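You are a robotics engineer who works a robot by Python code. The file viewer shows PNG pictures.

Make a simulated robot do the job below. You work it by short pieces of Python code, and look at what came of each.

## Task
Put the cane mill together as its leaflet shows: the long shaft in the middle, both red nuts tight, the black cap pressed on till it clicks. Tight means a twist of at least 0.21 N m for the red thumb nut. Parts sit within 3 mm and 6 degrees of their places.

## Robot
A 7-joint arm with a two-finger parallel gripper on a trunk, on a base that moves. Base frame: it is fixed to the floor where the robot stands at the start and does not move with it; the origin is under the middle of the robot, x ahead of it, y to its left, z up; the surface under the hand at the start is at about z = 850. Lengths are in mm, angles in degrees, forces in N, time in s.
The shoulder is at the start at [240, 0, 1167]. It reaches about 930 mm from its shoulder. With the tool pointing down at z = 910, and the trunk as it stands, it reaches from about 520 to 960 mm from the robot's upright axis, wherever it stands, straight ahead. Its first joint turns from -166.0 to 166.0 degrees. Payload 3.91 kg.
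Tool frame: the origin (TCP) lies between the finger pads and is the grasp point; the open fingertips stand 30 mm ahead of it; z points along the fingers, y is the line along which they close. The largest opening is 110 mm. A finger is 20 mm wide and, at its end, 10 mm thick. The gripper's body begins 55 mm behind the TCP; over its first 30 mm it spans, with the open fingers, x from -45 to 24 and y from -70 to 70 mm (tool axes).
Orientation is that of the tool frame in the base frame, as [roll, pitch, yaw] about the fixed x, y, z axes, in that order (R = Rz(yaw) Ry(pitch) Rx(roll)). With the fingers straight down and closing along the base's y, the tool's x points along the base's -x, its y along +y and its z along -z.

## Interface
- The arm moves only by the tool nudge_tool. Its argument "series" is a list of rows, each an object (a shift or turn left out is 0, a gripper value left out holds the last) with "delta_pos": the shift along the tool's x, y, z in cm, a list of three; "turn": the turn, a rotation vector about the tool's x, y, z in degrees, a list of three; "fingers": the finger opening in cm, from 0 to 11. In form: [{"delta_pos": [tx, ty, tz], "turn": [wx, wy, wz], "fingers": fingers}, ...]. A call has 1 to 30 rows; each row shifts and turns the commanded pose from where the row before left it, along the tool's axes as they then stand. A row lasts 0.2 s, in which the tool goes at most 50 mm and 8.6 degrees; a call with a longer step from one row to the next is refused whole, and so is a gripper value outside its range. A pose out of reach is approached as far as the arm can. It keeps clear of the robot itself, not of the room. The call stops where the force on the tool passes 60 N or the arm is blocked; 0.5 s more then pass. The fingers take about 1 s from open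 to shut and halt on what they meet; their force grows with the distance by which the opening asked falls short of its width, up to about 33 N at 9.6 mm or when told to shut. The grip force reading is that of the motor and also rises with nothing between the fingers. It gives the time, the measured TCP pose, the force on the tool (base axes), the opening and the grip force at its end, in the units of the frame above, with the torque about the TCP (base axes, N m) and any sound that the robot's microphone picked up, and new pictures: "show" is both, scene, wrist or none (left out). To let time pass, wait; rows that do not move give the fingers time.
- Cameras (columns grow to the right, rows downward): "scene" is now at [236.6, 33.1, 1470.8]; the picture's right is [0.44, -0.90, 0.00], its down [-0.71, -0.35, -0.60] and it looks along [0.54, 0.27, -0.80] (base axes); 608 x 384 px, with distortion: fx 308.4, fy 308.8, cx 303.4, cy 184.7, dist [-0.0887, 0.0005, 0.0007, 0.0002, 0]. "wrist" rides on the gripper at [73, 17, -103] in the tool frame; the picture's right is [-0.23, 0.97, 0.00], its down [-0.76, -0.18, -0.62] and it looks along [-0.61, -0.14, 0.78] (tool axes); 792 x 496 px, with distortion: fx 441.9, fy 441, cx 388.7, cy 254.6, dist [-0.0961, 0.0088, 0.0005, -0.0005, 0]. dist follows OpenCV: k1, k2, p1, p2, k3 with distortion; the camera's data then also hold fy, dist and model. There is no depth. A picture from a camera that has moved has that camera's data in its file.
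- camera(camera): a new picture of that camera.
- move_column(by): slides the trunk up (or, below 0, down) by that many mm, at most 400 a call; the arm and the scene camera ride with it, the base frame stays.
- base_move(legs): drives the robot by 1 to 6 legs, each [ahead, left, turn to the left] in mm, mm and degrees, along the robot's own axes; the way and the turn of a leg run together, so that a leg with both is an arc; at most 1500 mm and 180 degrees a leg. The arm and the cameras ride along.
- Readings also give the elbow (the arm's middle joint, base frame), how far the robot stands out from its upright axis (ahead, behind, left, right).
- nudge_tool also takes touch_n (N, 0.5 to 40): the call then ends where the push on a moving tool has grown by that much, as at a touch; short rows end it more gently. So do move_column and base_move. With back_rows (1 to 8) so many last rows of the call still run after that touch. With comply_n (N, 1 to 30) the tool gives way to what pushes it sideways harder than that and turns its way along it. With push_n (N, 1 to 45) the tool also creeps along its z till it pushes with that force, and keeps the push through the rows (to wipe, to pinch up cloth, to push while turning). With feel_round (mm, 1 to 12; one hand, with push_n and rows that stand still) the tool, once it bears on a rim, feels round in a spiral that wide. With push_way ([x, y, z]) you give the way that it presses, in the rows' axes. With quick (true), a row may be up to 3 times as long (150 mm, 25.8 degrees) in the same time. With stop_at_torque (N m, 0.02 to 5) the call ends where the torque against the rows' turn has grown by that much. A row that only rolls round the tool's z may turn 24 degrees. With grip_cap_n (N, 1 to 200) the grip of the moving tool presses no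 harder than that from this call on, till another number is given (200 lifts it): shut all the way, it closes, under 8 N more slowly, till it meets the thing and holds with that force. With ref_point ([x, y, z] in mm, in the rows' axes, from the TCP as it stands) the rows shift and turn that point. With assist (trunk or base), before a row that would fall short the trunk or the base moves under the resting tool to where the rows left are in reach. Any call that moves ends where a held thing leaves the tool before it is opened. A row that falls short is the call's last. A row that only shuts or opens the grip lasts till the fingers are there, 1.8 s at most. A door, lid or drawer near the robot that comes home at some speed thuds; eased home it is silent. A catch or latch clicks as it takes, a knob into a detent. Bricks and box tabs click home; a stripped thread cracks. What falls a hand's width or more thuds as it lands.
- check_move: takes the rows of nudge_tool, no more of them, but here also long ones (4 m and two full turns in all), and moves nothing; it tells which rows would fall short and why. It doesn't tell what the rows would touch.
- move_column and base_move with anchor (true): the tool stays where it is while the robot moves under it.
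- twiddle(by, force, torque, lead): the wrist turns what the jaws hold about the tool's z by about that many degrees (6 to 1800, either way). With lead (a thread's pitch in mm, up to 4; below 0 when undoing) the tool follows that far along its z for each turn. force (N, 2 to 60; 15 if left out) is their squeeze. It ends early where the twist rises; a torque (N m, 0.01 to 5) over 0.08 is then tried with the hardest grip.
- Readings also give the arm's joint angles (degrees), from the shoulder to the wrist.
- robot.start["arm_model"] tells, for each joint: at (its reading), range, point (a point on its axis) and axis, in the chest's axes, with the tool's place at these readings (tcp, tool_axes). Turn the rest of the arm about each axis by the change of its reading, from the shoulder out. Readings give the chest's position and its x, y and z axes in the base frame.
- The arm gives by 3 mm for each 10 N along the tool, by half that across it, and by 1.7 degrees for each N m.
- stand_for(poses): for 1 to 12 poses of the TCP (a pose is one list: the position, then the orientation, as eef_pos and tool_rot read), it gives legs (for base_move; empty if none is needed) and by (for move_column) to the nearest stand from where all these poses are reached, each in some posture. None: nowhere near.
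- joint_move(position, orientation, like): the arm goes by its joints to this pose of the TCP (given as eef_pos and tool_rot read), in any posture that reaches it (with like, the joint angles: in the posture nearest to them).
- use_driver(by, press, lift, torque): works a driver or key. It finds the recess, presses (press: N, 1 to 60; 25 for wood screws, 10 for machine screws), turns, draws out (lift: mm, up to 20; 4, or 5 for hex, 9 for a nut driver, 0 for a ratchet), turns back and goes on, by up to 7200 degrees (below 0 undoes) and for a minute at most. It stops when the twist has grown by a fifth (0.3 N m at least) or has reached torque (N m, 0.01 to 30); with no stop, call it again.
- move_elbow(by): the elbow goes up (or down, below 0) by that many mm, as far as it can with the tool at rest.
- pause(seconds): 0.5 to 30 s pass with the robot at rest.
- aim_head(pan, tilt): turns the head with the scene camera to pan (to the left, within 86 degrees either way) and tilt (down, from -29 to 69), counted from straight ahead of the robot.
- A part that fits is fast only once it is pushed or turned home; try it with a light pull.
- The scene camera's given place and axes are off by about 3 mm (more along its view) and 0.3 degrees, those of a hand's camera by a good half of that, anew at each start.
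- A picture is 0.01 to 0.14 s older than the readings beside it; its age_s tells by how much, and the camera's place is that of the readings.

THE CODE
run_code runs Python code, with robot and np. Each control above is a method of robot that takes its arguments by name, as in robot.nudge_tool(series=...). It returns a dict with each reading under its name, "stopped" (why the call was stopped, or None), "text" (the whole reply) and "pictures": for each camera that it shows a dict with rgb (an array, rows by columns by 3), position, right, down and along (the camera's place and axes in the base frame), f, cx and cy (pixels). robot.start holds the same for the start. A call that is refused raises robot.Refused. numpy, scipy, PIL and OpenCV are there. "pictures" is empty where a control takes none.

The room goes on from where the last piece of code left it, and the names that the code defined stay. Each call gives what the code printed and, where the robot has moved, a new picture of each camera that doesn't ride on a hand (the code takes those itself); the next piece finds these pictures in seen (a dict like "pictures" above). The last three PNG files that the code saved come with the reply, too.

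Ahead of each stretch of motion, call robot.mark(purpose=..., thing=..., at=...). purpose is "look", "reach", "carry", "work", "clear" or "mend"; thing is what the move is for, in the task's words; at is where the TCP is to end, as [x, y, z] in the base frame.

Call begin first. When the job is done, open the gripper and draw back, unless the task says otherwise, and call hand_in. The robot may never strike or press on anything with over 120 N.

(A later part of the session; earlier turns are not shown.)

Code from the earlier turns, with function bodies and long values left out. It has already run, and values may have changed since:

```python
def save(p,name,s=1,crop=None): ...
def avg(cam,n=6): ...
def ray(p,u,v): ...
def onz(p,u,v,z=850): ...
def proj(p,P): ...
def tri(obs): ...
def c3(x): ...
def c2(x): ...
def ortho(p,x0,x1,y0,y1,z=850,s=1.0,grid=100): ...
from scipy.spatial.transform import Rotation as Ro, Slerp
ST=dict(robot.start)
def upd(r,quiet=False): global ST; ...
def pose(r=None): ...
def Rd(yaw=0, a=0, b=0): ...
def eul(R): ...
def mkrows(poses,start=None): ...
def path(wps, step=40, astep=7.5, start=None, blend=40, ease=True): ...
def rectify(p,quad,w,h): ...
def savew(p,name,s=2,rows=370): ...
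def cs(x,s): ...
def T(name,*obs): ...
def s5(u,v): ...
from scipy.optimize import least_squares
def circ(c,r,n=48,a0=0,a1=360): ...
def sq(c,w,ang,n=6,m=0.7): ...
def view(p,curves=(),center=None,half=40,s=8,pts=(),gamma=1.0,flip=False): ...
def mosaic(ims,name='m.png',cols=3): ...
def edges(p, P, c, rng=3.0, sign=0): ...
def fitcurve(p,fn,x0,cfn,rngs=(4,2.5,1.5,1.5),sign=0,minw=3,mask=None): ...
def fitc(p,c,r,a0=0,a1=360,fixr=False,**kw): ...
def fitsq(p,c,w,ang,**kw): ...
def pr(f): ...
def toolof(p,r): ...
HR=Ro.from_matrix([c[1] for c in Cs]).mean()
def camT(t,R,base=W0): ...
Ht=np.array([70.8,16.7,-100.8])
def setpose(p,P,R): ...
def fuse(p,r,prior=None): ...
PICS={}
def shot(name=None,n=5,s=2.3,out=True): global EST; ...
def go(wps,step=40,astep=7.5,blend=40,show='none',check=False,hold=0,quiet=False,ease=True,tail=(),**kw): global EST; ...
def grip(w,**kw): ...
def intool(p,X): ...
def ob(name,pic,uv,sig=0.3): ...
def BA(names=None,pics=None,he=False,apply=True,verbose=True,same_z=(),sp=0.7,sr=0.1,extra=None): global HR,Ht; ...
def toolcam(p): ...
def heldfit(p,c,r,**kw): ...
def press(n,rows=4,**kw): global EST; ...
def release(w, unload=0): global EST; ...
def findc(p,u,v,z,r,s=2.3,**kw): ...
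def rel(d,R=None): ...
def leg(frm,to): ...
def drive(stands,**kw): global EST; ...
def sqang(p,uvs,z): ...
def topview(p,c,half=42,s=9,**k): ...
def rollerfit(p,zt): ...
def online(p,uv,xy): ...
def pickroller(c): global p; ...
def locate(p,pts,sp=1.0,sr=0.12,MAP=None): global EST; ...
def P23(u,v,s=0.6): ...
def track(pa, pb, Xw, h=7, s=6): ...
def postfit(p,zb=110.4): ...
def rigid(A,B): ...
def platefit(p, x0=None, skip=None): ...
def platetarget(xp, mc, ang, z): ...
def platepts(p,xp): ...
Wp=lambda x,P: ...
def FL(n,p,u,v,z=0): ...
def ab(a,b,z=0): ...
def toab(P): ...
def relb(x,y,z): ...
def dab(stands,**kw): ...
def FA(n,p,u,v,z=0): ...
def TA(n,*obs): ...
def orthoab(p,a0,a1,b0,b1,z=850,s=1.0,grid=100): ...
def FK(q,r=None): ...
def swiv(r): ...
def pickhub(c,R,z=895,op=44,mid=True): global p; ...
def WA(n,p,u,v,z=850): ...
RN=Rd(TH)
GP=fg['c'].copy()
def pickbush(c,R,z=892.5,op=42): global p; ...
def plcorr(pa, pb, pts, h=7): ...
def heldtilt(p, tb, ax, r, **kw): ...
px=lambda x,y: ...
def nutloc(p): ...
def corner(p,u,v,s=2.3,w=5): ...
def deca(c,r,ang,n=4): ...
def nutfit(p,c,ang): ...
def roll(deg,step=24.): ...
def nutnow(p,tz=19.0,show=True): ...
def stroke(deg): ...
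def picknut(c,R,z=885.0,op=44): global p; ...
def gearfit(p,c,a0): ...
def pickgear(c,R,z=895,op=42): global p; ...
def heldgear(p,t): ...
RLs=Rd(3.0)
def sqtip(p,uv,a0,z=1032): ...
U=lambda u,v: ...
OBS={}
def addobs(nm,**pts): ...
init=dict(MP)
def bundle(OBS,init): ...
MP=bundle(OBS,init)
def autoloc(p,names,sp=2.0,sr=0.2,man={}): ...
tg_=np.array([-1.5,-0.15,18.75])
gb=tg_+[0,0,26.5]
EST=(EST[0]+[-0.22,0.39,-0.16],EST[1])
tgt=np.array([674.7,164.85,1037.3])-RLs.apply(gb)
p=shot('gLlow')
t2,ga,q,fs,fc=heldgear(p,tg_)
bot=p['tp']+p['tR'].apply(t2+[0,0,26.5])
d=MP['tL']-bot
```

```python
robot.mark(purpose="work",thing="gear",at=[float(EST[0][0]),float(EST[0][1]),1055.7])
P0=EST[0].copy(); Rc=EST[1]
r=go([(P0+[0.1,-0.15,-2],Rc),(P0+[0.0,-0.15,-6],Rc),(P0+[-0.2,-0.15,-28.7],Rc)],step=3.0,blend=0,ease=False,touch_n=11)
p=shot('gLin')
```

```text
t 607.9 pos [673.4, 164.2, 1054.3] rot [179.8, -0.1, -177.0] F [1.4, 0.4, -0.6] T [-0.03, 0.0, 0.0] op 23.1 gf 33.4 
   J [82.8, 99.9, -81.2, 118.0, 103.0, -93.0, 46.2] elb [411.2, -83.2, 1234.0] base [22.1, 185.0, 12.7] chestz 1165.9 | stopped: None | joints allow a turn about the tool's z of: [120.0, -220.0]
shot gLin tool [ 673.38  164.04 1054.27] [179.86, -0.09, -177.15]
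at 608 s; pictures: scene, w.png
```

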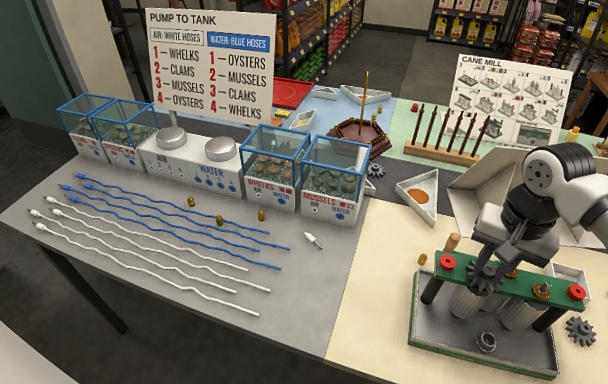

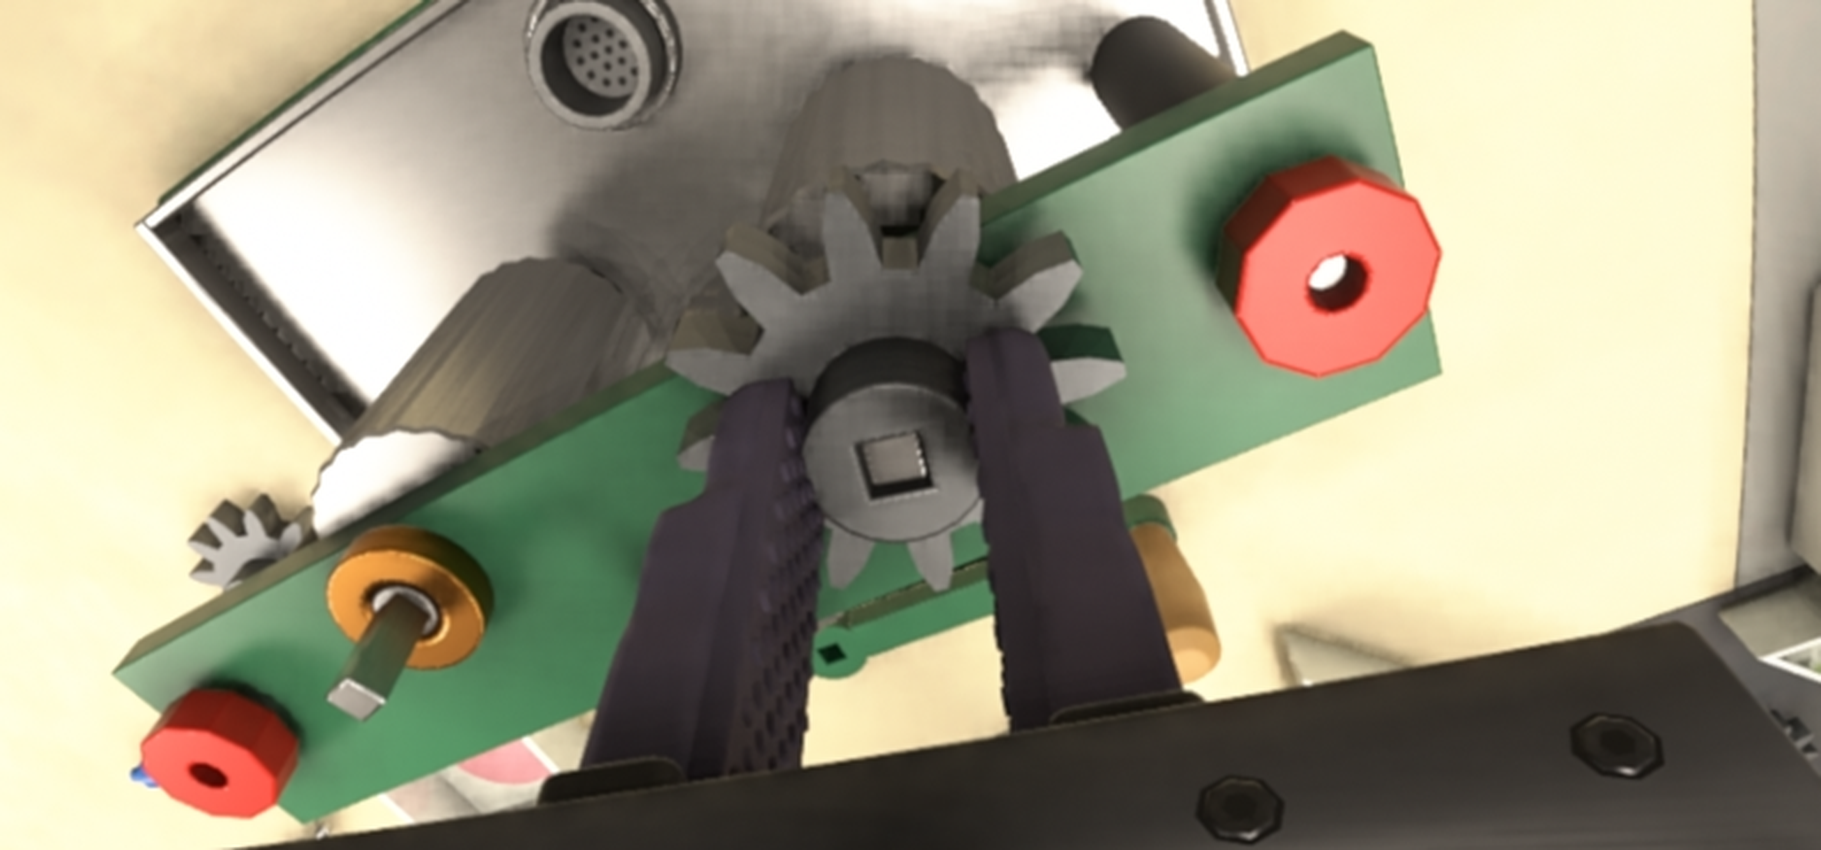

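```python
r=press(7,3)
r=release(42,unload=2.0)
p=shot('gLrel',out=False)
GR=np.array([787.0,-97.1,876.5]); RGR=Rd(14)
robot.mark(purpose="reach",thing="gear",at=[787.0,-97.1,895.0])
P0=EST[0].copy()
r=go([([P0[0],P0[1],1118],RLs,42),(GR+[0,0,240],RGR,42),(GR+[0,0,98],RGR,42)],step=45,blend=35)
p=shot('gRover')
fs,fc=gearfit(p,GR,44)
pts,tcp,Rt=FK(ST['joint angles']); print([toab(x).round() for x in pts],toab(tcp).round())
```

```text
t 608.7 pos [673.4, 164.2, 1054.3] rot [-180.0, 0.1, -177.2] F [-0.1, 0.0, 4.4] T [-0.03, -0.08, -0.05] op 23.1 gf 33.1 
   J [82.8, 99.9, -81.3, 118.0, 102.9, -93.0, 46.3] elb [409.3, -83.3, 1232.4] base [22.0, 185.0, 12.7] chestz 1166.8 | stopped: None | mean force: [-0.06, -0.07, 2.77] joints allow a turn about the tool's z of: [130.0, -220.0]
t 609.6 pos [673.5, 164.7, 1053.8] rot [-180.0, 0.1, -177.1] F [0.0, -0.4, 0.4] T [0.0, 0.0, 0.0] op 42.0 gf 0.1 
   J [82.8, 99.8, -81.3, 118.1, 102.8, -92.9, 46.3] elb [410.3, -85.4, 1232.0] base [22.1, 185.0, 12.7] chestz 1166.7 | stopped: None | joints allow a turn about the tool's z of: [130.0, -220.0]
shot gLrel tool [ 672.86  164.44 1053.88] [-179.94, 0.03, -177.19]
t 612.5 pos [787.8, -95.7, 973.5] rot [179.7, -0.1, -165.7] F [-0.4, -0.1, -0.5] T [-0.02, -0.03, 0.01] op 42.0 gf 0.1 
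   J [80.4, 89.8, -88.0, 71.1, 89.4, -92.2, -10.9] elb [427.2, -84.3, 1165.0] base [22.1, 185.0, 12.7] chestz 1166.8 | stopped: None | joints allow a turn about the tool's z of: [180.0, -160.0]
shot gRover tool [787.71 -96.03 973.98] [179.66, -0.17, -165.64]
{'c': [787.6, -96.95, 876.5], 'w': 9.36, 'ang': 42.91, 'res': 0.12, 'n': 24, 'uv': [385.02, 109.59]}
{'c': [787.92, -96.94, 876.5], 'r': 12.94, 'res': 0.11, 'n': 42, 'uv': [385.04, 110.26]}
[array([ 312.,  158., 1267.]), array([ 312.,  158., 1167.]), array([ 325.,   50., 1166.]), array([ 389., -196., 1167.]), array([ 494., -255., 1170.]), array([ 733., -307., 1178.]), array([ 733., -307., 1108.])] [ 732. -306.  973.]
at 612 s; pictures: scene, w.png
```

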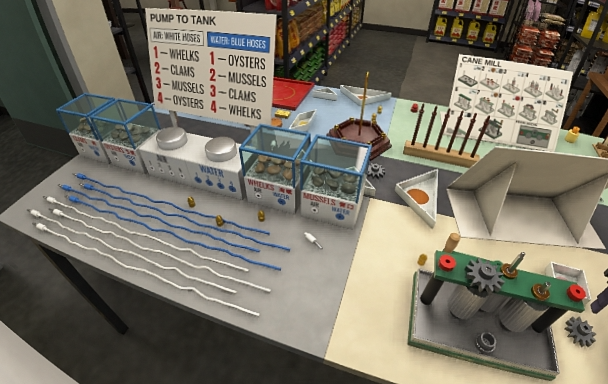

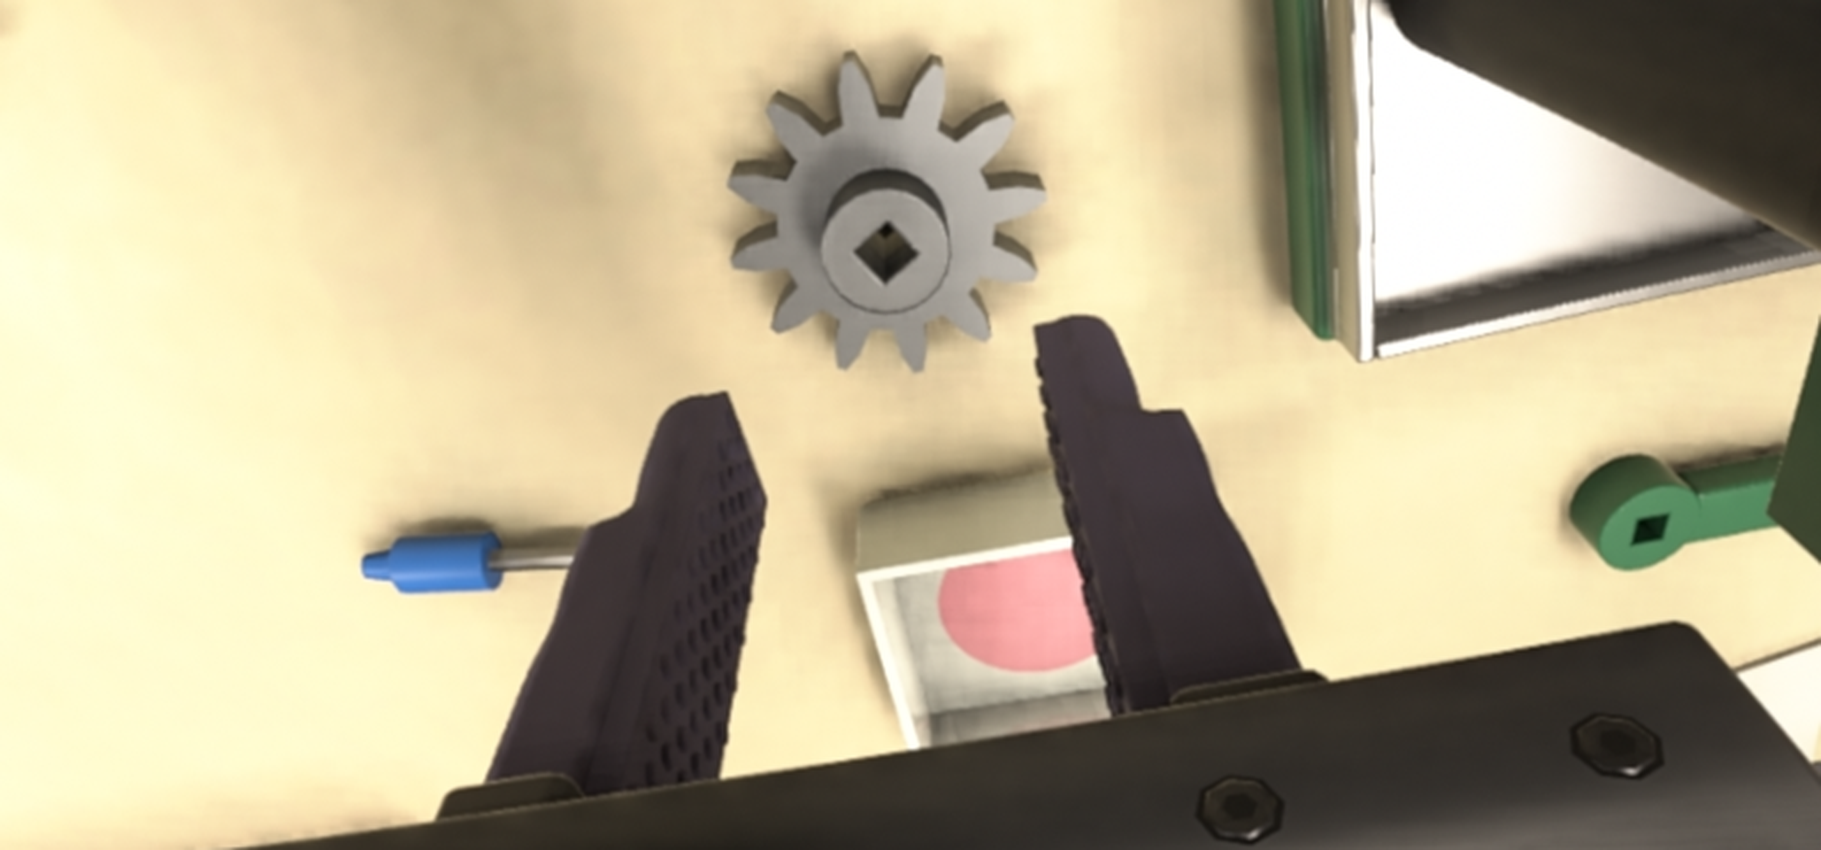

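```python
def pickgear(c,R,z=895,op=42,da=0):
    global p
    r=go([([c[0],c[1],z+25],R,op),([c[0],c[1],z],R,op)],step=25,blend=10)
    p=shot('pre',out=False); yaw=eul(p['tR'])[2]+180
    fs,fc=gearfit(p,[p['tp'][0],p['tp'][1],876.5],yaw+da); t=intool(p,fs['c']); print(t)
    if not(np.abs(t[:2]).max()<3 and fs['n']>18 and abs(fs['w']-9.1)<0.6):
        savew(p,'w.png',2.3); raise Exception('hub not between the fingers')
    r=grip(0); assert 21<r['opening']<27
    return t
def heldgear(p,t,a0=(0,)):
    q=toolcam(p)
    fs,fc=max([gearfit(q,[-t[0],t[1],-t[2]],a) for a in a0],key=lambda o:o[0]['n']-20*o[0]['res']-10*abs(o[0]['w']-9.2))
    return fs['c']*[-1,1,-1],fs['ang'],q,fs,fc
GR=fs['c'].copy(); RGR=Rd(12.9)
tg_=pickgear(GR,RGR,da=30)
p=shot('gRheld')
tg_,ga,q,fs,fc=heldgear(p,tg_,(15,30,45)); print(tg_,ga)
```

```text
t 613.9 pos [787.6, -98.0, 893.9] rot [-179.9, -0.1, -167.2] F [0.5, -1.0, 0.7] T [-0.02, 0.01, 0.02] op 42.0 gf 0.0 
   J [80.5, 84.4, -92.2, 70.6, 85.3, -86.1, -9.7] elb [426.7, -83.1, 1127.4] base [22.0, 185.0, 12.7] chestz 1164.1 | stopped: None | joints allow a turn about the tool's z of: [180.0, -160.0]
shot pre tool [786.82 -97.46 894.73] [-179.95, -0.12, -167.16]
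{'c': [788.08, -97.54, 876.5], 'w': 9.15, 'ang': 43.07, 'res': 0.08, 'n': 24, 'uv': [387.78, 202.68]}
{'c': [788.27, -97.47, 876.5], 'r': 12.94, 'res': 0.15, 'n': 46, 'uv': [388.02, 203.19]}
[-1.25022967 -0.34200935 18.22364432]
t 614.9 pos [787.6, -98.1, 893.7] rot [-179.9, -0.1, -167.2] F [0.5, -1.1, -0.2] T [-0.03, 0.02, 0.0] op 28.1 gf 32.9 
   J [80.5, 84.3, -92.2, 70.6, 85.3, -86.1, -9.7] elb [423.8, -82.1, 1128.5] base [22.1, 185.0, 12.7] chestz 1164.1 | stopped: None | mean force: [0.2, 0.13, 0.09] joints allow a turn about the tool's z of: [180.0, -160.0]
Traceback (most recent call last):
  File "code175", line 15, in <module>
    tg_=pickgear(GR,RGR,da=30)
  File "code175", line 8, in pickgear
    r=grip(0); assert 21<r['opening']<27
                      ^^^^^^^^^^^^^^^^^^
AssertionError
at 615 s; pictures: scene
```

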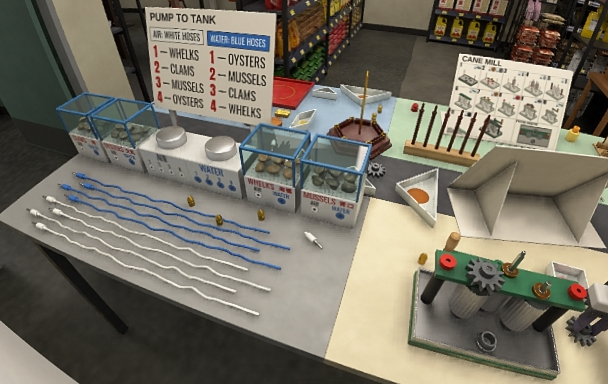

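```python
p=shot('gRheld')
tg_=np.array([-1.3,-0.2,18.2])
tg2,ga,q,fs,fc=heldgear(p,tg_,(0,15,30,45)); print(tg2,ga)
```

```text
shot gRheld tool [786.56 -97.59 894.61] [-179.95, -0.11, -167.16]
{'c': [2.48, -0.26, -18.2], 'w': 9.15, 'ang': 13.44, 'res': 0.24, 'n': 11, 'uv': [388.91, 205.88]}
{'c': [1.6, -0.04, -18.2], 'r': 12.94, 'res': 0.15, 'n': 46, 'uv': [388.95, 203.46]}
{'c': [1.42, -0.1, -18.2], 'w': 9.13, 'ang': 30.52, 'res': 0.09, 'n': 24, 'uv': [388.65, 203.0]}
{'c': [1.61, -0.05, -18.2], 'r': 12.94, 'res': 0.15, 'n': 46, 'uv': [388.95, 203.48]}
{'c': [1.41, -0.1, -18.2], 'w': 9.14, 'ang': 30.52, 'res': 0.11, 'n': 24, 'uv': [388.65, 202.98]}
{'c': [1.61, -0.05, -18.2], 'r': 12.93, 'res': 0.15, 'n': 46, 'uv': [388.95, 203.47]}
{'c': [1.41, -0.09, -18.2], 'w': 9.14, 'ang': 30.41, 'res': 0.09, 'n': 24, 'uv': [388.66, 202.98]}
{'c': [1.61, -0.05, -18.2], 'r': 12.94, 'res': 0.15, 'n': 46, 'uv': [388.95, 203.47]}
[-1.40737069 -0.09374129 18.2       ] 30.409152101635623
at 615 s; pictures: w.png
```

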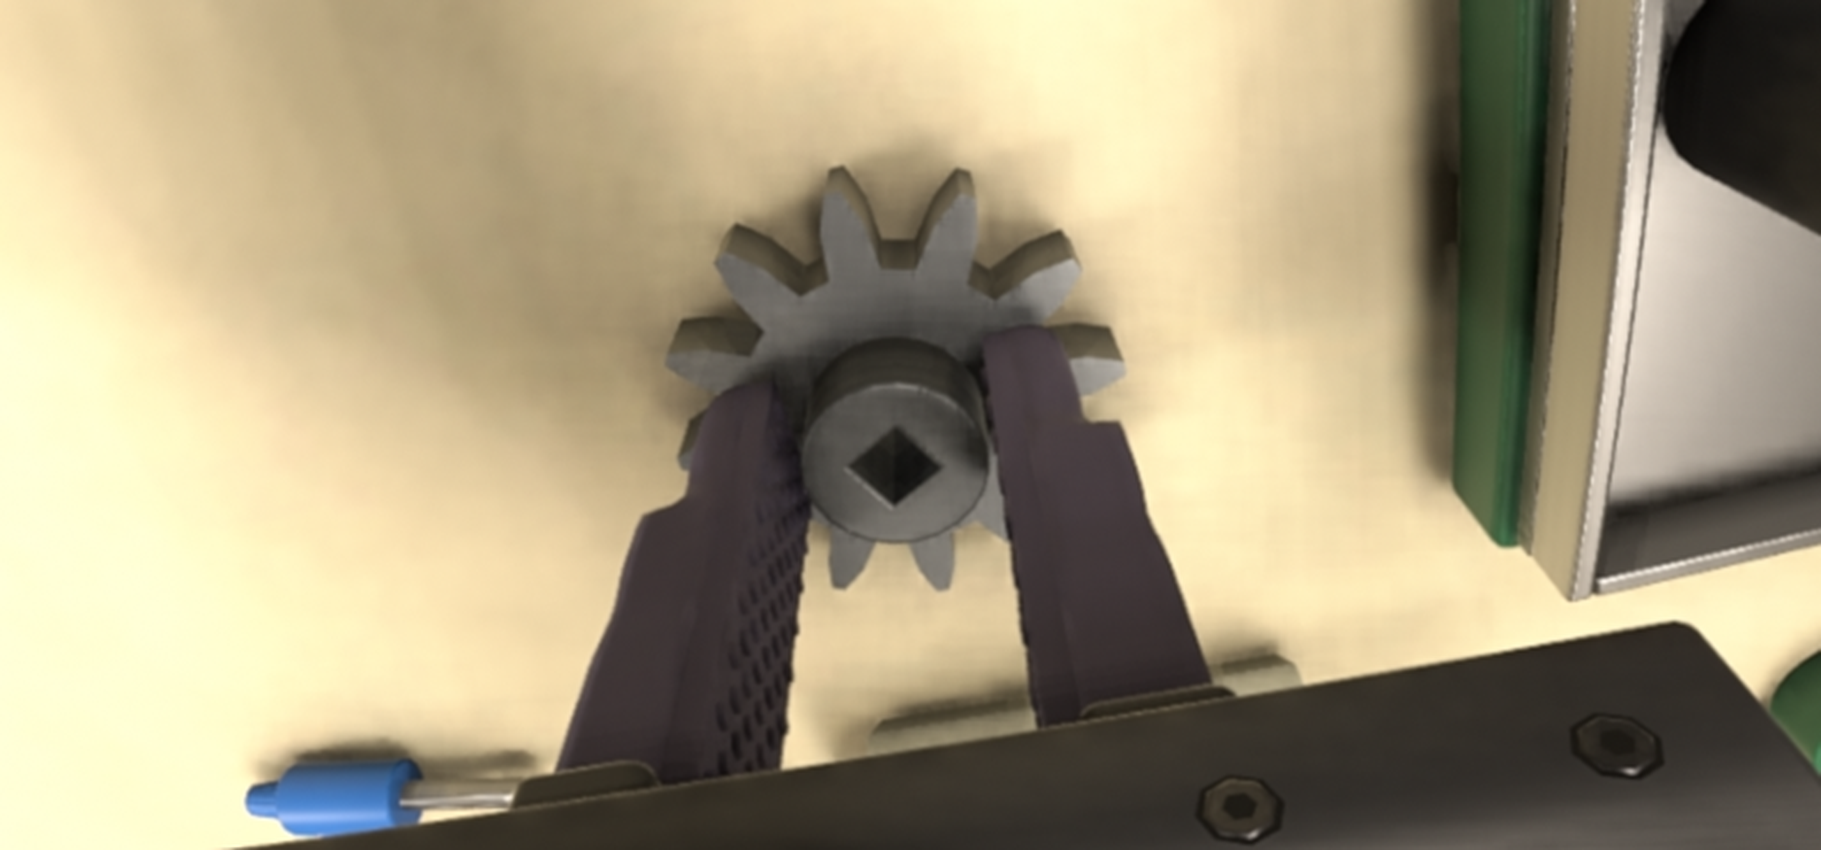

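```python
tg_=np.array([-1.45,-0.1,18.2]); gb=tg_+[0,0,26.5]; RRs=Rd(33.0-30.45)
tgt=np.array([704.6,64.2,1037.6])-RRs.apply(gb)
robot.mark(purpose="carry",thing="gear",at=[float(tgt[0]),float(tgt[1]),1054.0])
r=go([(GR+[0,0,225],RGR),(tgt+[3,-6,20],RRs),(tgt,RRs)],step=40,blend=45)
p=shot('gRlow')
t2,ga,q,fs,fc=heldgear(p,tg_,(30,)); print(t2,ga)
```

```text
t 617.8 pos [703.6, 65.4, 1082.6] rot [-180.0, -0.2, -177.2] F [0.9, 0.2, -1.3] T [0.01, 0.02, 0.0] op 28.1 gf 33.0 
   J [87.3, 99.1, -78.9, 105.2, 101.9, -98.3, 29.7] elb [386.7, -96.0, 1229.0] base [22.1, 185.0, 12.7] chestz 1166.7 | stopped: None | joints allow a turn about the tool's z of: [140.0, -200.0]
shot gRlow tool [ 703.37   64.96 1082.75] [179.99, -0.23, -177.24]
{'c': [1.47, -0.03, -18.2], 'w': 9.12, 'ang': 30.49, 'res': 0.11, 'n': 24, 'uv': [388.9, 203.1]}
{'c': [1.63, -0.04, -18.2], 'r': 12.96, 'res': 0.13, 'n': 44, 'uv': [388.98, 203.54]}
[-1.46804934 -0.02822378 18.2       ] 30.492924325625733
at 618 s; pictures: scene, w.png
```

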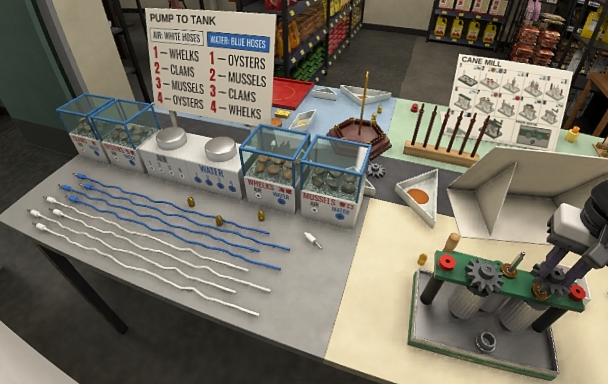

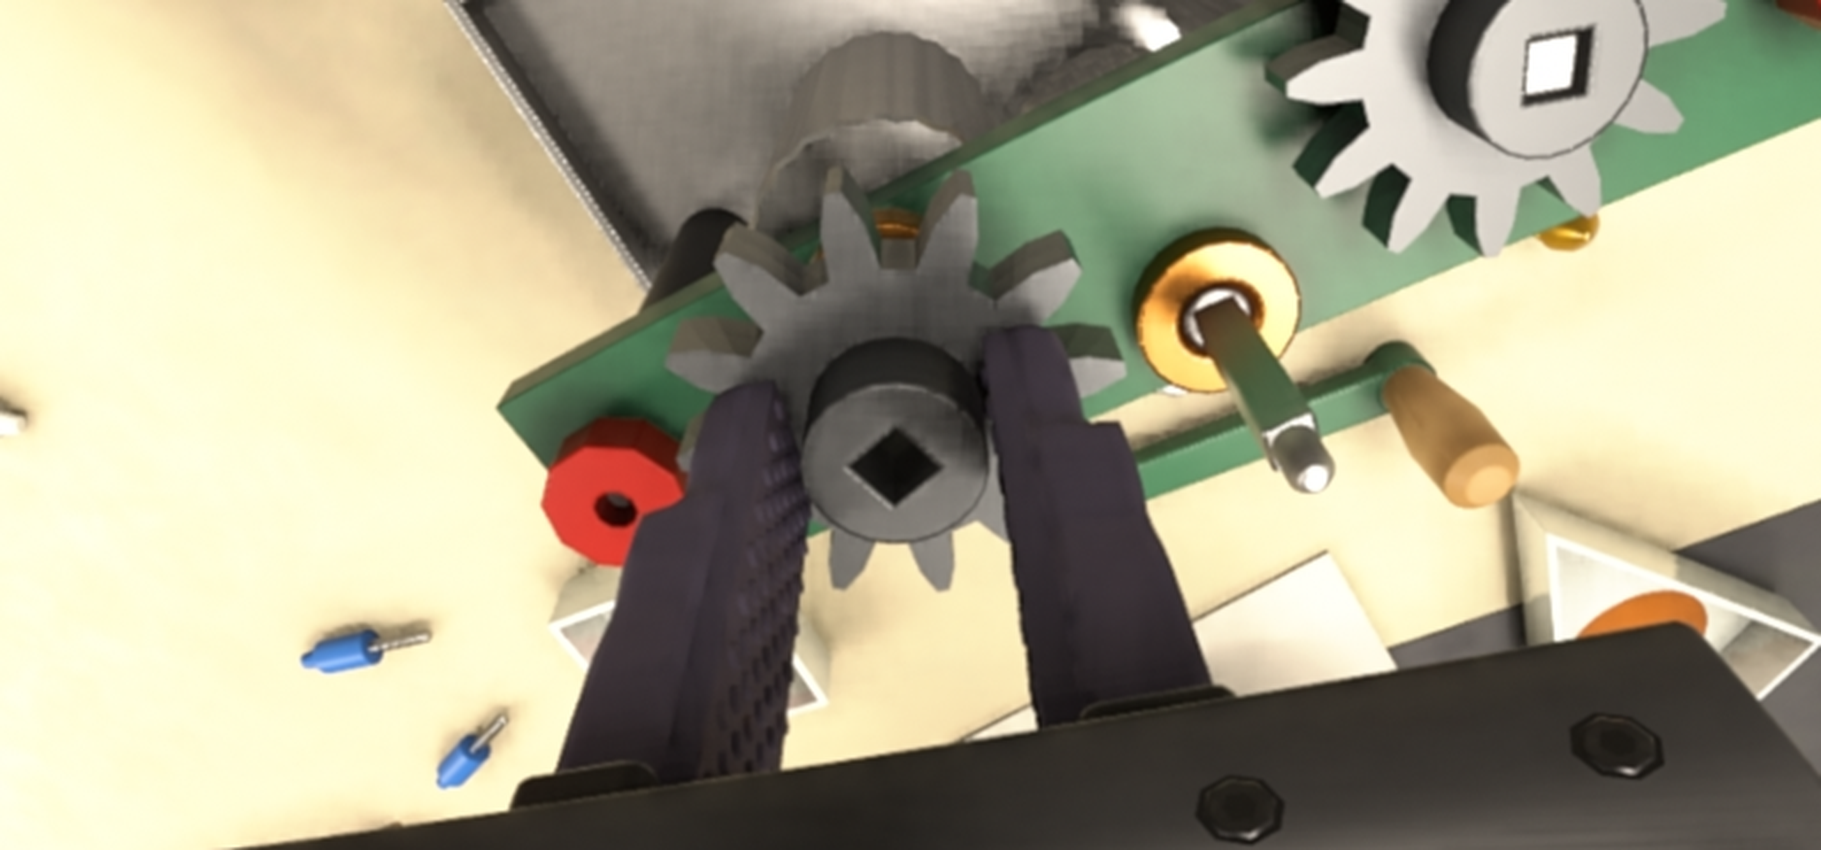

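```python
autoloc(p,['tL','bM','nR'],man={'cFR':(497,406),'tM':(1314,478)})
bot=p['tp']+p['tR'].apply(t2+[0,0,26.5]); d=MP['tR']-bot; print('tip-bottom',d.round(2),'yaw',eul(p['tR']))
assert np.abs(d[:2]).max()<2
robot.mark(purpose="work",thing="gear",at=[float(EST[0][0]),float(EST[0][1]),1054.0])
P0=EST[0].copy(); Rc=EST[1]
r=go([(P0+[d[0],d[1],-2.5],Rc),(P0+[d[0],d[1],-7],Rc),(P0+[d[0]-0.2,d[1],d[2]-26.8],Rc)],step=3.0,blend=0,ease=False,touch_n=11)
p=shot('gRin')
```

```text
locate [ 1.25  0.52  0.41 -0.16 -0.1  -0.1 ] {'cFR': [-0.2, 0.2], 'tM': [1.1, -0.1], 'tL': [-0.5, -0.0], 'bM': [0.1, 0.5], 'nR': [-0.2, -0.5]}
locate [ 1.26  0.52  0.4  -0.17 -0.1  -0.1 ] {'cFR': [-0.2, 0.2], 'tM': [1.2, -0.1], 'tL': [-0.5, -0.0], 'bM': [0.1, 0.5], 'nR': [-0.2, -0.5]}
tip-bottom [-1.4  -1.18 -4.26] yaw [-179.84, -0.13, -177.34]
t 620.2 pos [702.2, 62.3, 1054.4] rot [180.0, 0.0, -177.3] F [1.4, 0.9, 4.4] T [-0.02, -0.07, -0.01] op 28.1 gf 32.7 
   J [88.0, 96.4, -81.1, 106.8, 98.9, -96.5, 29.8] elb [381.8, -101.8, 1210.1] base [22.0, 185.0, 12.7] chestz 1166.8 | stopped: None | joints allow a turn about the tool's z of: [140.0, -200.0]
shot gRin tool [ 702.02   62.95 1054.22] [179.93, -0.04, -177.31]
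at 620 s; pictures: scene, w.png
```

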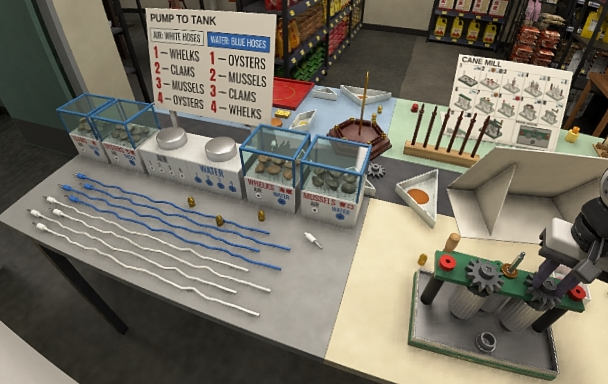

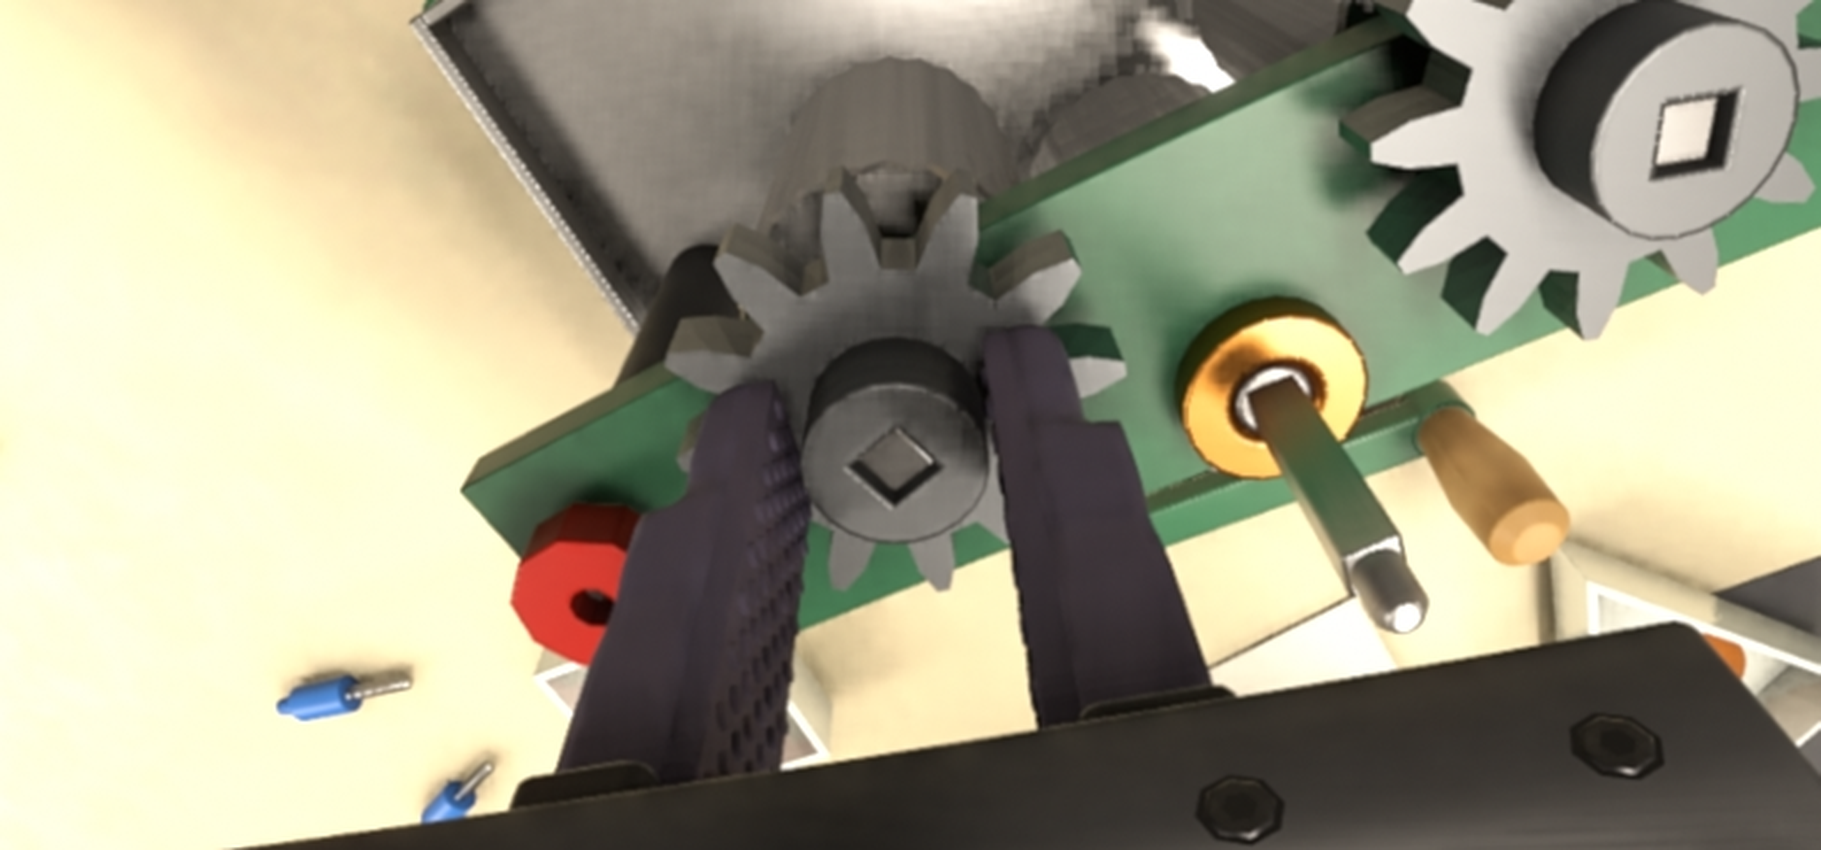

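```python
r=release(42,unload=1.8)
p=shot('gRrel',out=False)
robot.mark(purpose="reach",thing="gear",at=[float(GP[0]),float(GP[1]),895.0])
P0=EST[0].copy()
r=go([([P0[0],P0[1],1120],RRs,42),(ab(760,90,1130),RN,42)],step=45,blend=30)
def P6(P,R): return [float(x) for x in P]+[float(x) for x in R.as_euler('xyz',degrees=True)]
poses=[P6([GP[0],GP[1],895],RN),P6([851,134,882],Rd(-74.5)),P6([726,96,1068],Rd(106.3)),P6([572,0.5,885],Rd(0)),P6([718,123,1090],Rd(0))]
try: print(robot.stand_for(poses=poses)['text'])
except Exception as e: print(e)
```

```text
t 621.0 pos [702.1, 62.4, 1053.0] rot [179.9, 0.0, -177.8] F [0.0, 0.2, -0.5] T [0.03, -0.03, 0.02] op 41.8 gf 0.1 
   J [88.1, 96.4, -81.2, 107.0, 98.8, -96.5, 30.4] elb [382.1, -102.4, 1206.8] base [22.0, 185.0, 12.7] chestz 1166.6 | stopped: None | joints allow a turn about the tool's z of: [140.0, -200.0]
shot gRrel tool [ 702.21   62.8  1053.52] [179.88, 0.04, -177.79]
t 623.1 pos [705.8, 294.0, 1127.7] rot [-179.8, 0.0, -164.1] F [-0.2, -0.7, -0.2] T [-0.01, -0.01, -0.01] op 41.8 gf 0.0 
   J [62.3, 106.4, -76.5, 107.8, 109.8, -97.5, 45.5] elb [507.5, -2.8, 1277.1] base [22.0, 185.0, 12.7] chestz 1164.2 | stopped: None | joints allow a turn about the tool's z of: [130.0, -220.0]
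legs: [[225.0, 75.0, 0.0]]
by: 0.0
at 623 s; pictures: scene
```

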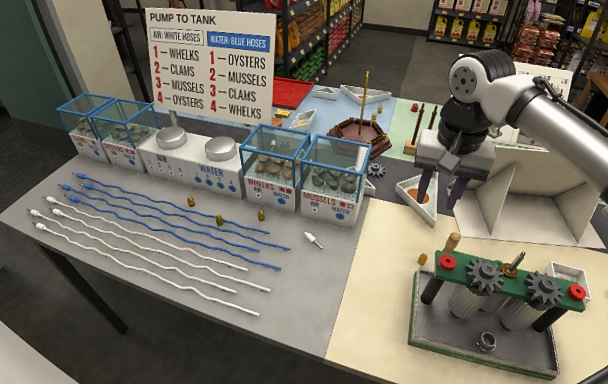

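```python
r=dab([(187,220,-3)])
print(toab([*ST['robot x, y, heading'][:2],0]),toab(EST[0]).round())
RGP=Rd(15.3)
r=go([(GP+[-12,-12,190],RGP,42),(GP+[0,0,100],RGP,42)],step=42,blend=35)
p=shot('gMover')
fs,fc=gearfit(p,GP,15.3)
pts,tcp,Rt=FK(ST['joint angles']); print([toab(x).round() for x in pts],toab(tcp).round())
```

```text
legs [[113.0, 54.0, 0.0]]
t 624.8 pos [804.5, 368.6, 1127.8] rot [-179.9, 0.1, -164.1] F [-0.1, -0.5, 1.3] T [0.0, -0.02, -0.02] op 41.8 gf 0.1 
   J [62.4, 106.4, -76.4, 107.7, 109.7, -97.5, 45.4] elb [605.4, 74.1, 1276.4] base [120.5, 262.2, 12.9] chestz 1165.4 | stopped: None | 
stands out [740.0, 340.0, 340.0, 360.0]
[186.95579238 219.81042217   0.        ] [ 874.  137. 1128.]
t 627.4 pos [1019.9, 517.9, 975.6] rot [179.9, 0.1, -164.5] F [-0.5, -0.1, 0.2] T [0.0, -0.01, 0.02] op 41.8 gf 0.1 
   J [17.8, 92.8, -93.8, 44.4, 94.7, -89.2, 23.8] elb [720.9, 316.5, 1181.0] base [120.7, 262.4, 12.9] chestz 1166.7 | stopped: None | joints allow a turn about the tool's z of: [150.0, -190.0]
shot gMover tool [1019.67  517.54  976.12] [179.87, 0.1, -164.53]
{'c': [1020.59, 516.27, 876.5], 'w': 9.29, 'ang': 15.7, 'res': 0.13, 'n': 24, 'uv': [384.72, 108.94]}
{'c': [1020.38, 516.39, 876.5], 'r': 12.54, 'res': 0.22, 'n': 47, 'uv': [385.0, 108.51]}
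[array([ 428.,  205., 1267.]), array([ 428.,  205., 1167.]), array([ 529.,  166., 1172.]), array([ 777.,  110., 1182.]), array([ 896.,  124., 1184.]), array([1121.,  221., 1181.]), array([1121.,  221., 1111.])] [1121.  222.  976.]
at 627 s; pictures: scene, w.png
```

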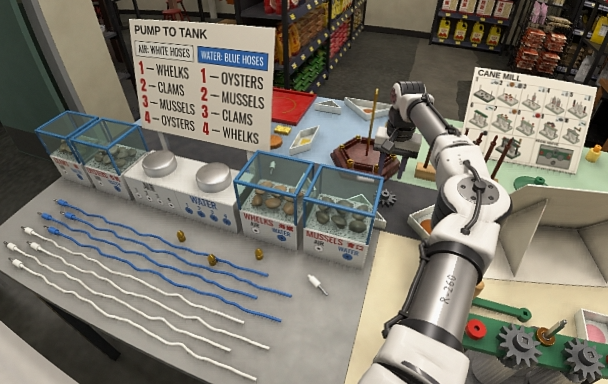

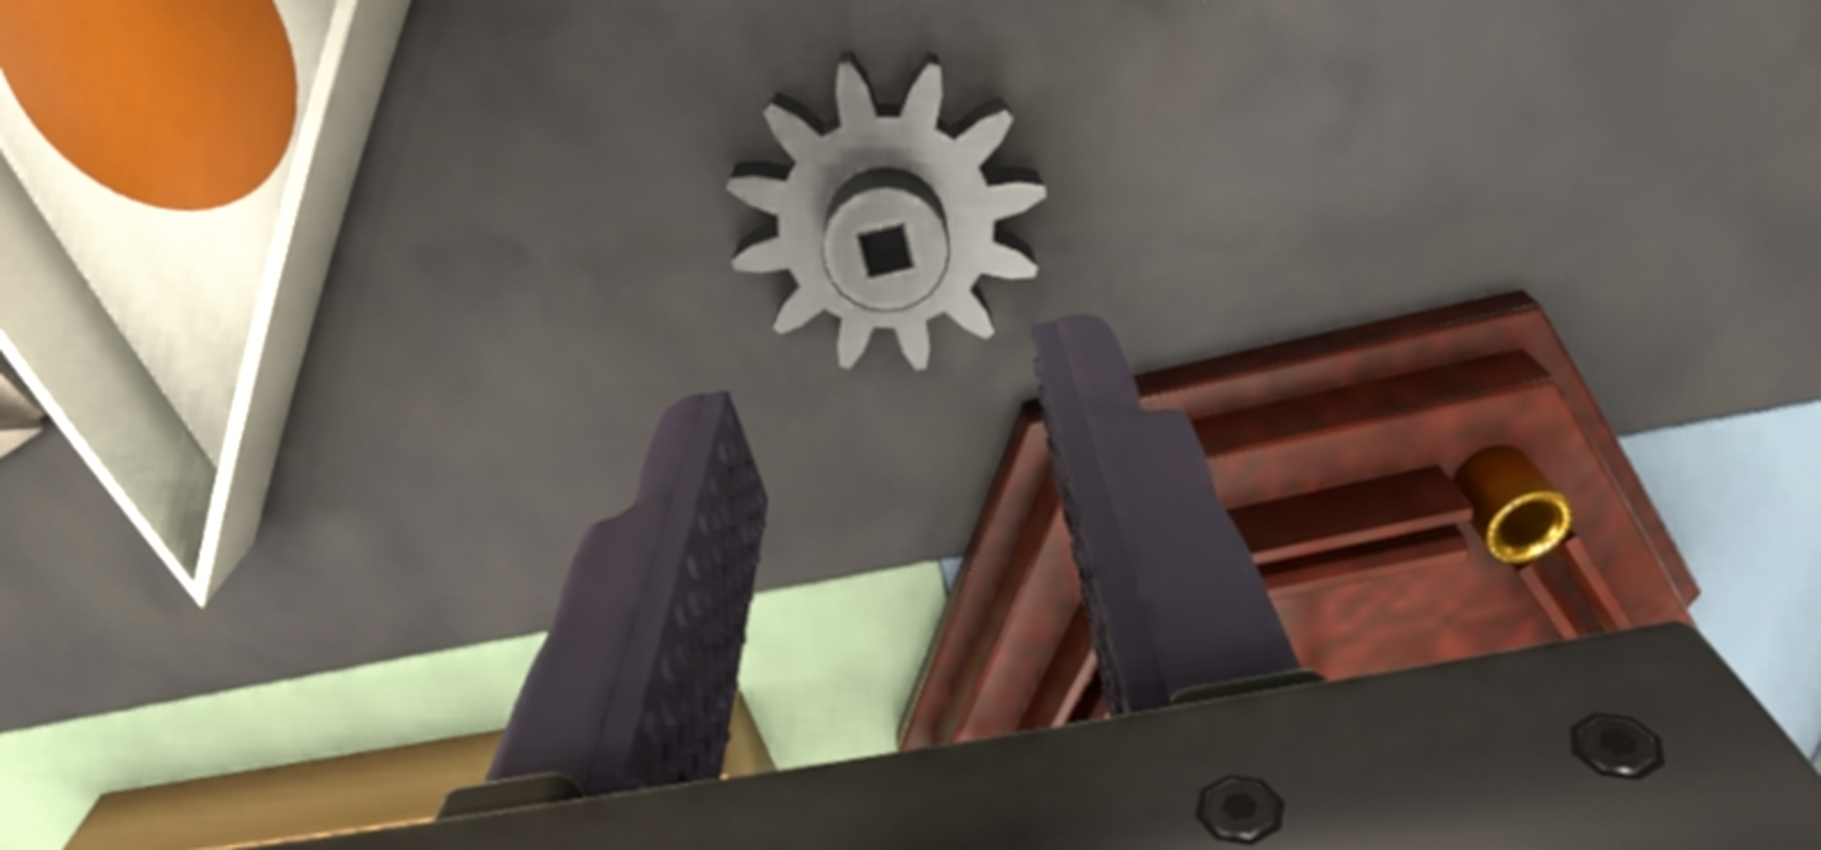

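```python
GP=fs['c'].copy()
for nm,uvs in [('gRin',[(1346,556),(1396,534)]),('gRlow',[(1268,432),(1310,411)]),('t2in',[(853,620),(918,611)]),('n2rod',[(1679,364),(1729,350)])]:
    sqang(PICS[nm],[U(*uv) for uv in uvs],1055)
q=PICS['gRin']; ims=[view(q,[sq([718.3,123.5,z],8,a) for z in (1010,1054.5)],center=(572,215),half=55,s=5) for a in (13,16.3,19.5)]; mosaic(ims)
tg_=pickgear(GP,Rd(15.7)); tg_[1]=-0.15; gb=tg_+[0,0,26.5]; RM=Rd(16.5)
tgt=np.array([718.3,123.5,1068.5])-RM.apply(gb)
robot.mark(purpose="carry",thing="gear",at=[float(tgt[0]),float(tgt[1]),1054.0])
r=go([(GP+[0,0,215],RGP),(ab(960,120,1135),RM),(tgt+[8,8,22],RM),(tgt,RM)],step=45,blend=35)
p=shot('gMlow')
t2,ga,q,fs,fc=heldgear(p,tg_,(0,)); print(t2,ga)
```

```text
[ 713.4  121.5 1055. ] [6.5] [21.5]
[ 714.3  122.3 1055. ] [6.5] [22.8]
[ 713.2  121.7 1055. ] [6.8] [13.1]
[ 713.9  122.6 1055. ] [7.6] [22.9]
t 628.9 pos [1022.4, 517.3, 895.7] rot [-180.0, -0.3, -164.5] F [0.5, 0.0, -0.6] T [0.0, -0.05, 0.01] op 41.8 gf 0.0 
   J [16.1, 87.2, -97.5, 41.0, 93.9, -83.3, 22.1] elb [715.9, 327.3, 1143.6] base [120.8, 262.4, 12.9] chestz 1164.8 | stopped: None | joints allow a turn about the tool's z of: [150.0, -190.0]
shot pre tool [1021.79  516.74  895.98] [-179.94, -0.33, -164.52]
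{'c': [1020.93, 516.67, 876.5], 'w': 9.17, 'ang': 16.02, 'res': 0.12, 'n': 22, 'uv': [387.99, 195.01]}
{'c': [1021.11, 516.81, 876.5], 'r': 12.99, 'res': 0.14, 'n': 43, 'uv': [388.39, 195.5]}
[ 0.73207699  0.18902617 19.48917154]
t 629.8 pos [1022.0, 516.4, 894.7] rot [180.0, -0.3, -164.6] F [0.1, -0.3, 0.6] T [-0.03, 0.03, -0.04] op 23.0 gf 32.4 
   J [16.2, 87.2, -97.4, 41.0, 93.8, -83.4, 22.1] elb [715.9, 327.3, 1143.6] base [120.8, 262.4, 12.9] chestz 1164.9 | stopped: None | mean force: [0.06, 0.33, 0.15] joints allow a turn about the tool's z of: [150.0, -190.0]
t 633.6 pos [719.1, 122.6, 1113.7] rot [-180.0, 0.1, -163.6] F [-0.5, -0.3, -2.1] T [0.02, 0.02, 0.02] op 23.0 gf 33.1 
   J [101.1, 102.0, -72.9, 117.0, 108.6, -99.2, 15.4] elb [399.6, -37.0, 1249.0] base [120.8, 262.4, 12.9] chestz 1164.5 | stopped: None | joints allow a turn about the tool's z of: [70.0, -190.0]
shot gMlow tool [ 718.8   122.84 1113.67] [-179.95, 0.08, -163.59]
{'c': [-0.35, -0.11, -19.49], 'w': 9.18, 'ang': 0.04, 'res': 0.07, 'n': 24, 'uv': [387.33, 196.21]}
{'c': [-0.16, 0.02, -19.49], 'r': 12.95, 'res': 0.19, 'n': 35, 'uv': [387.88, 196.63]}
[ 0.3514664  -0.11333315 19.48917154] 0.042132626657226384
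at 634 s; pictures: scene, m.png, w.png
```

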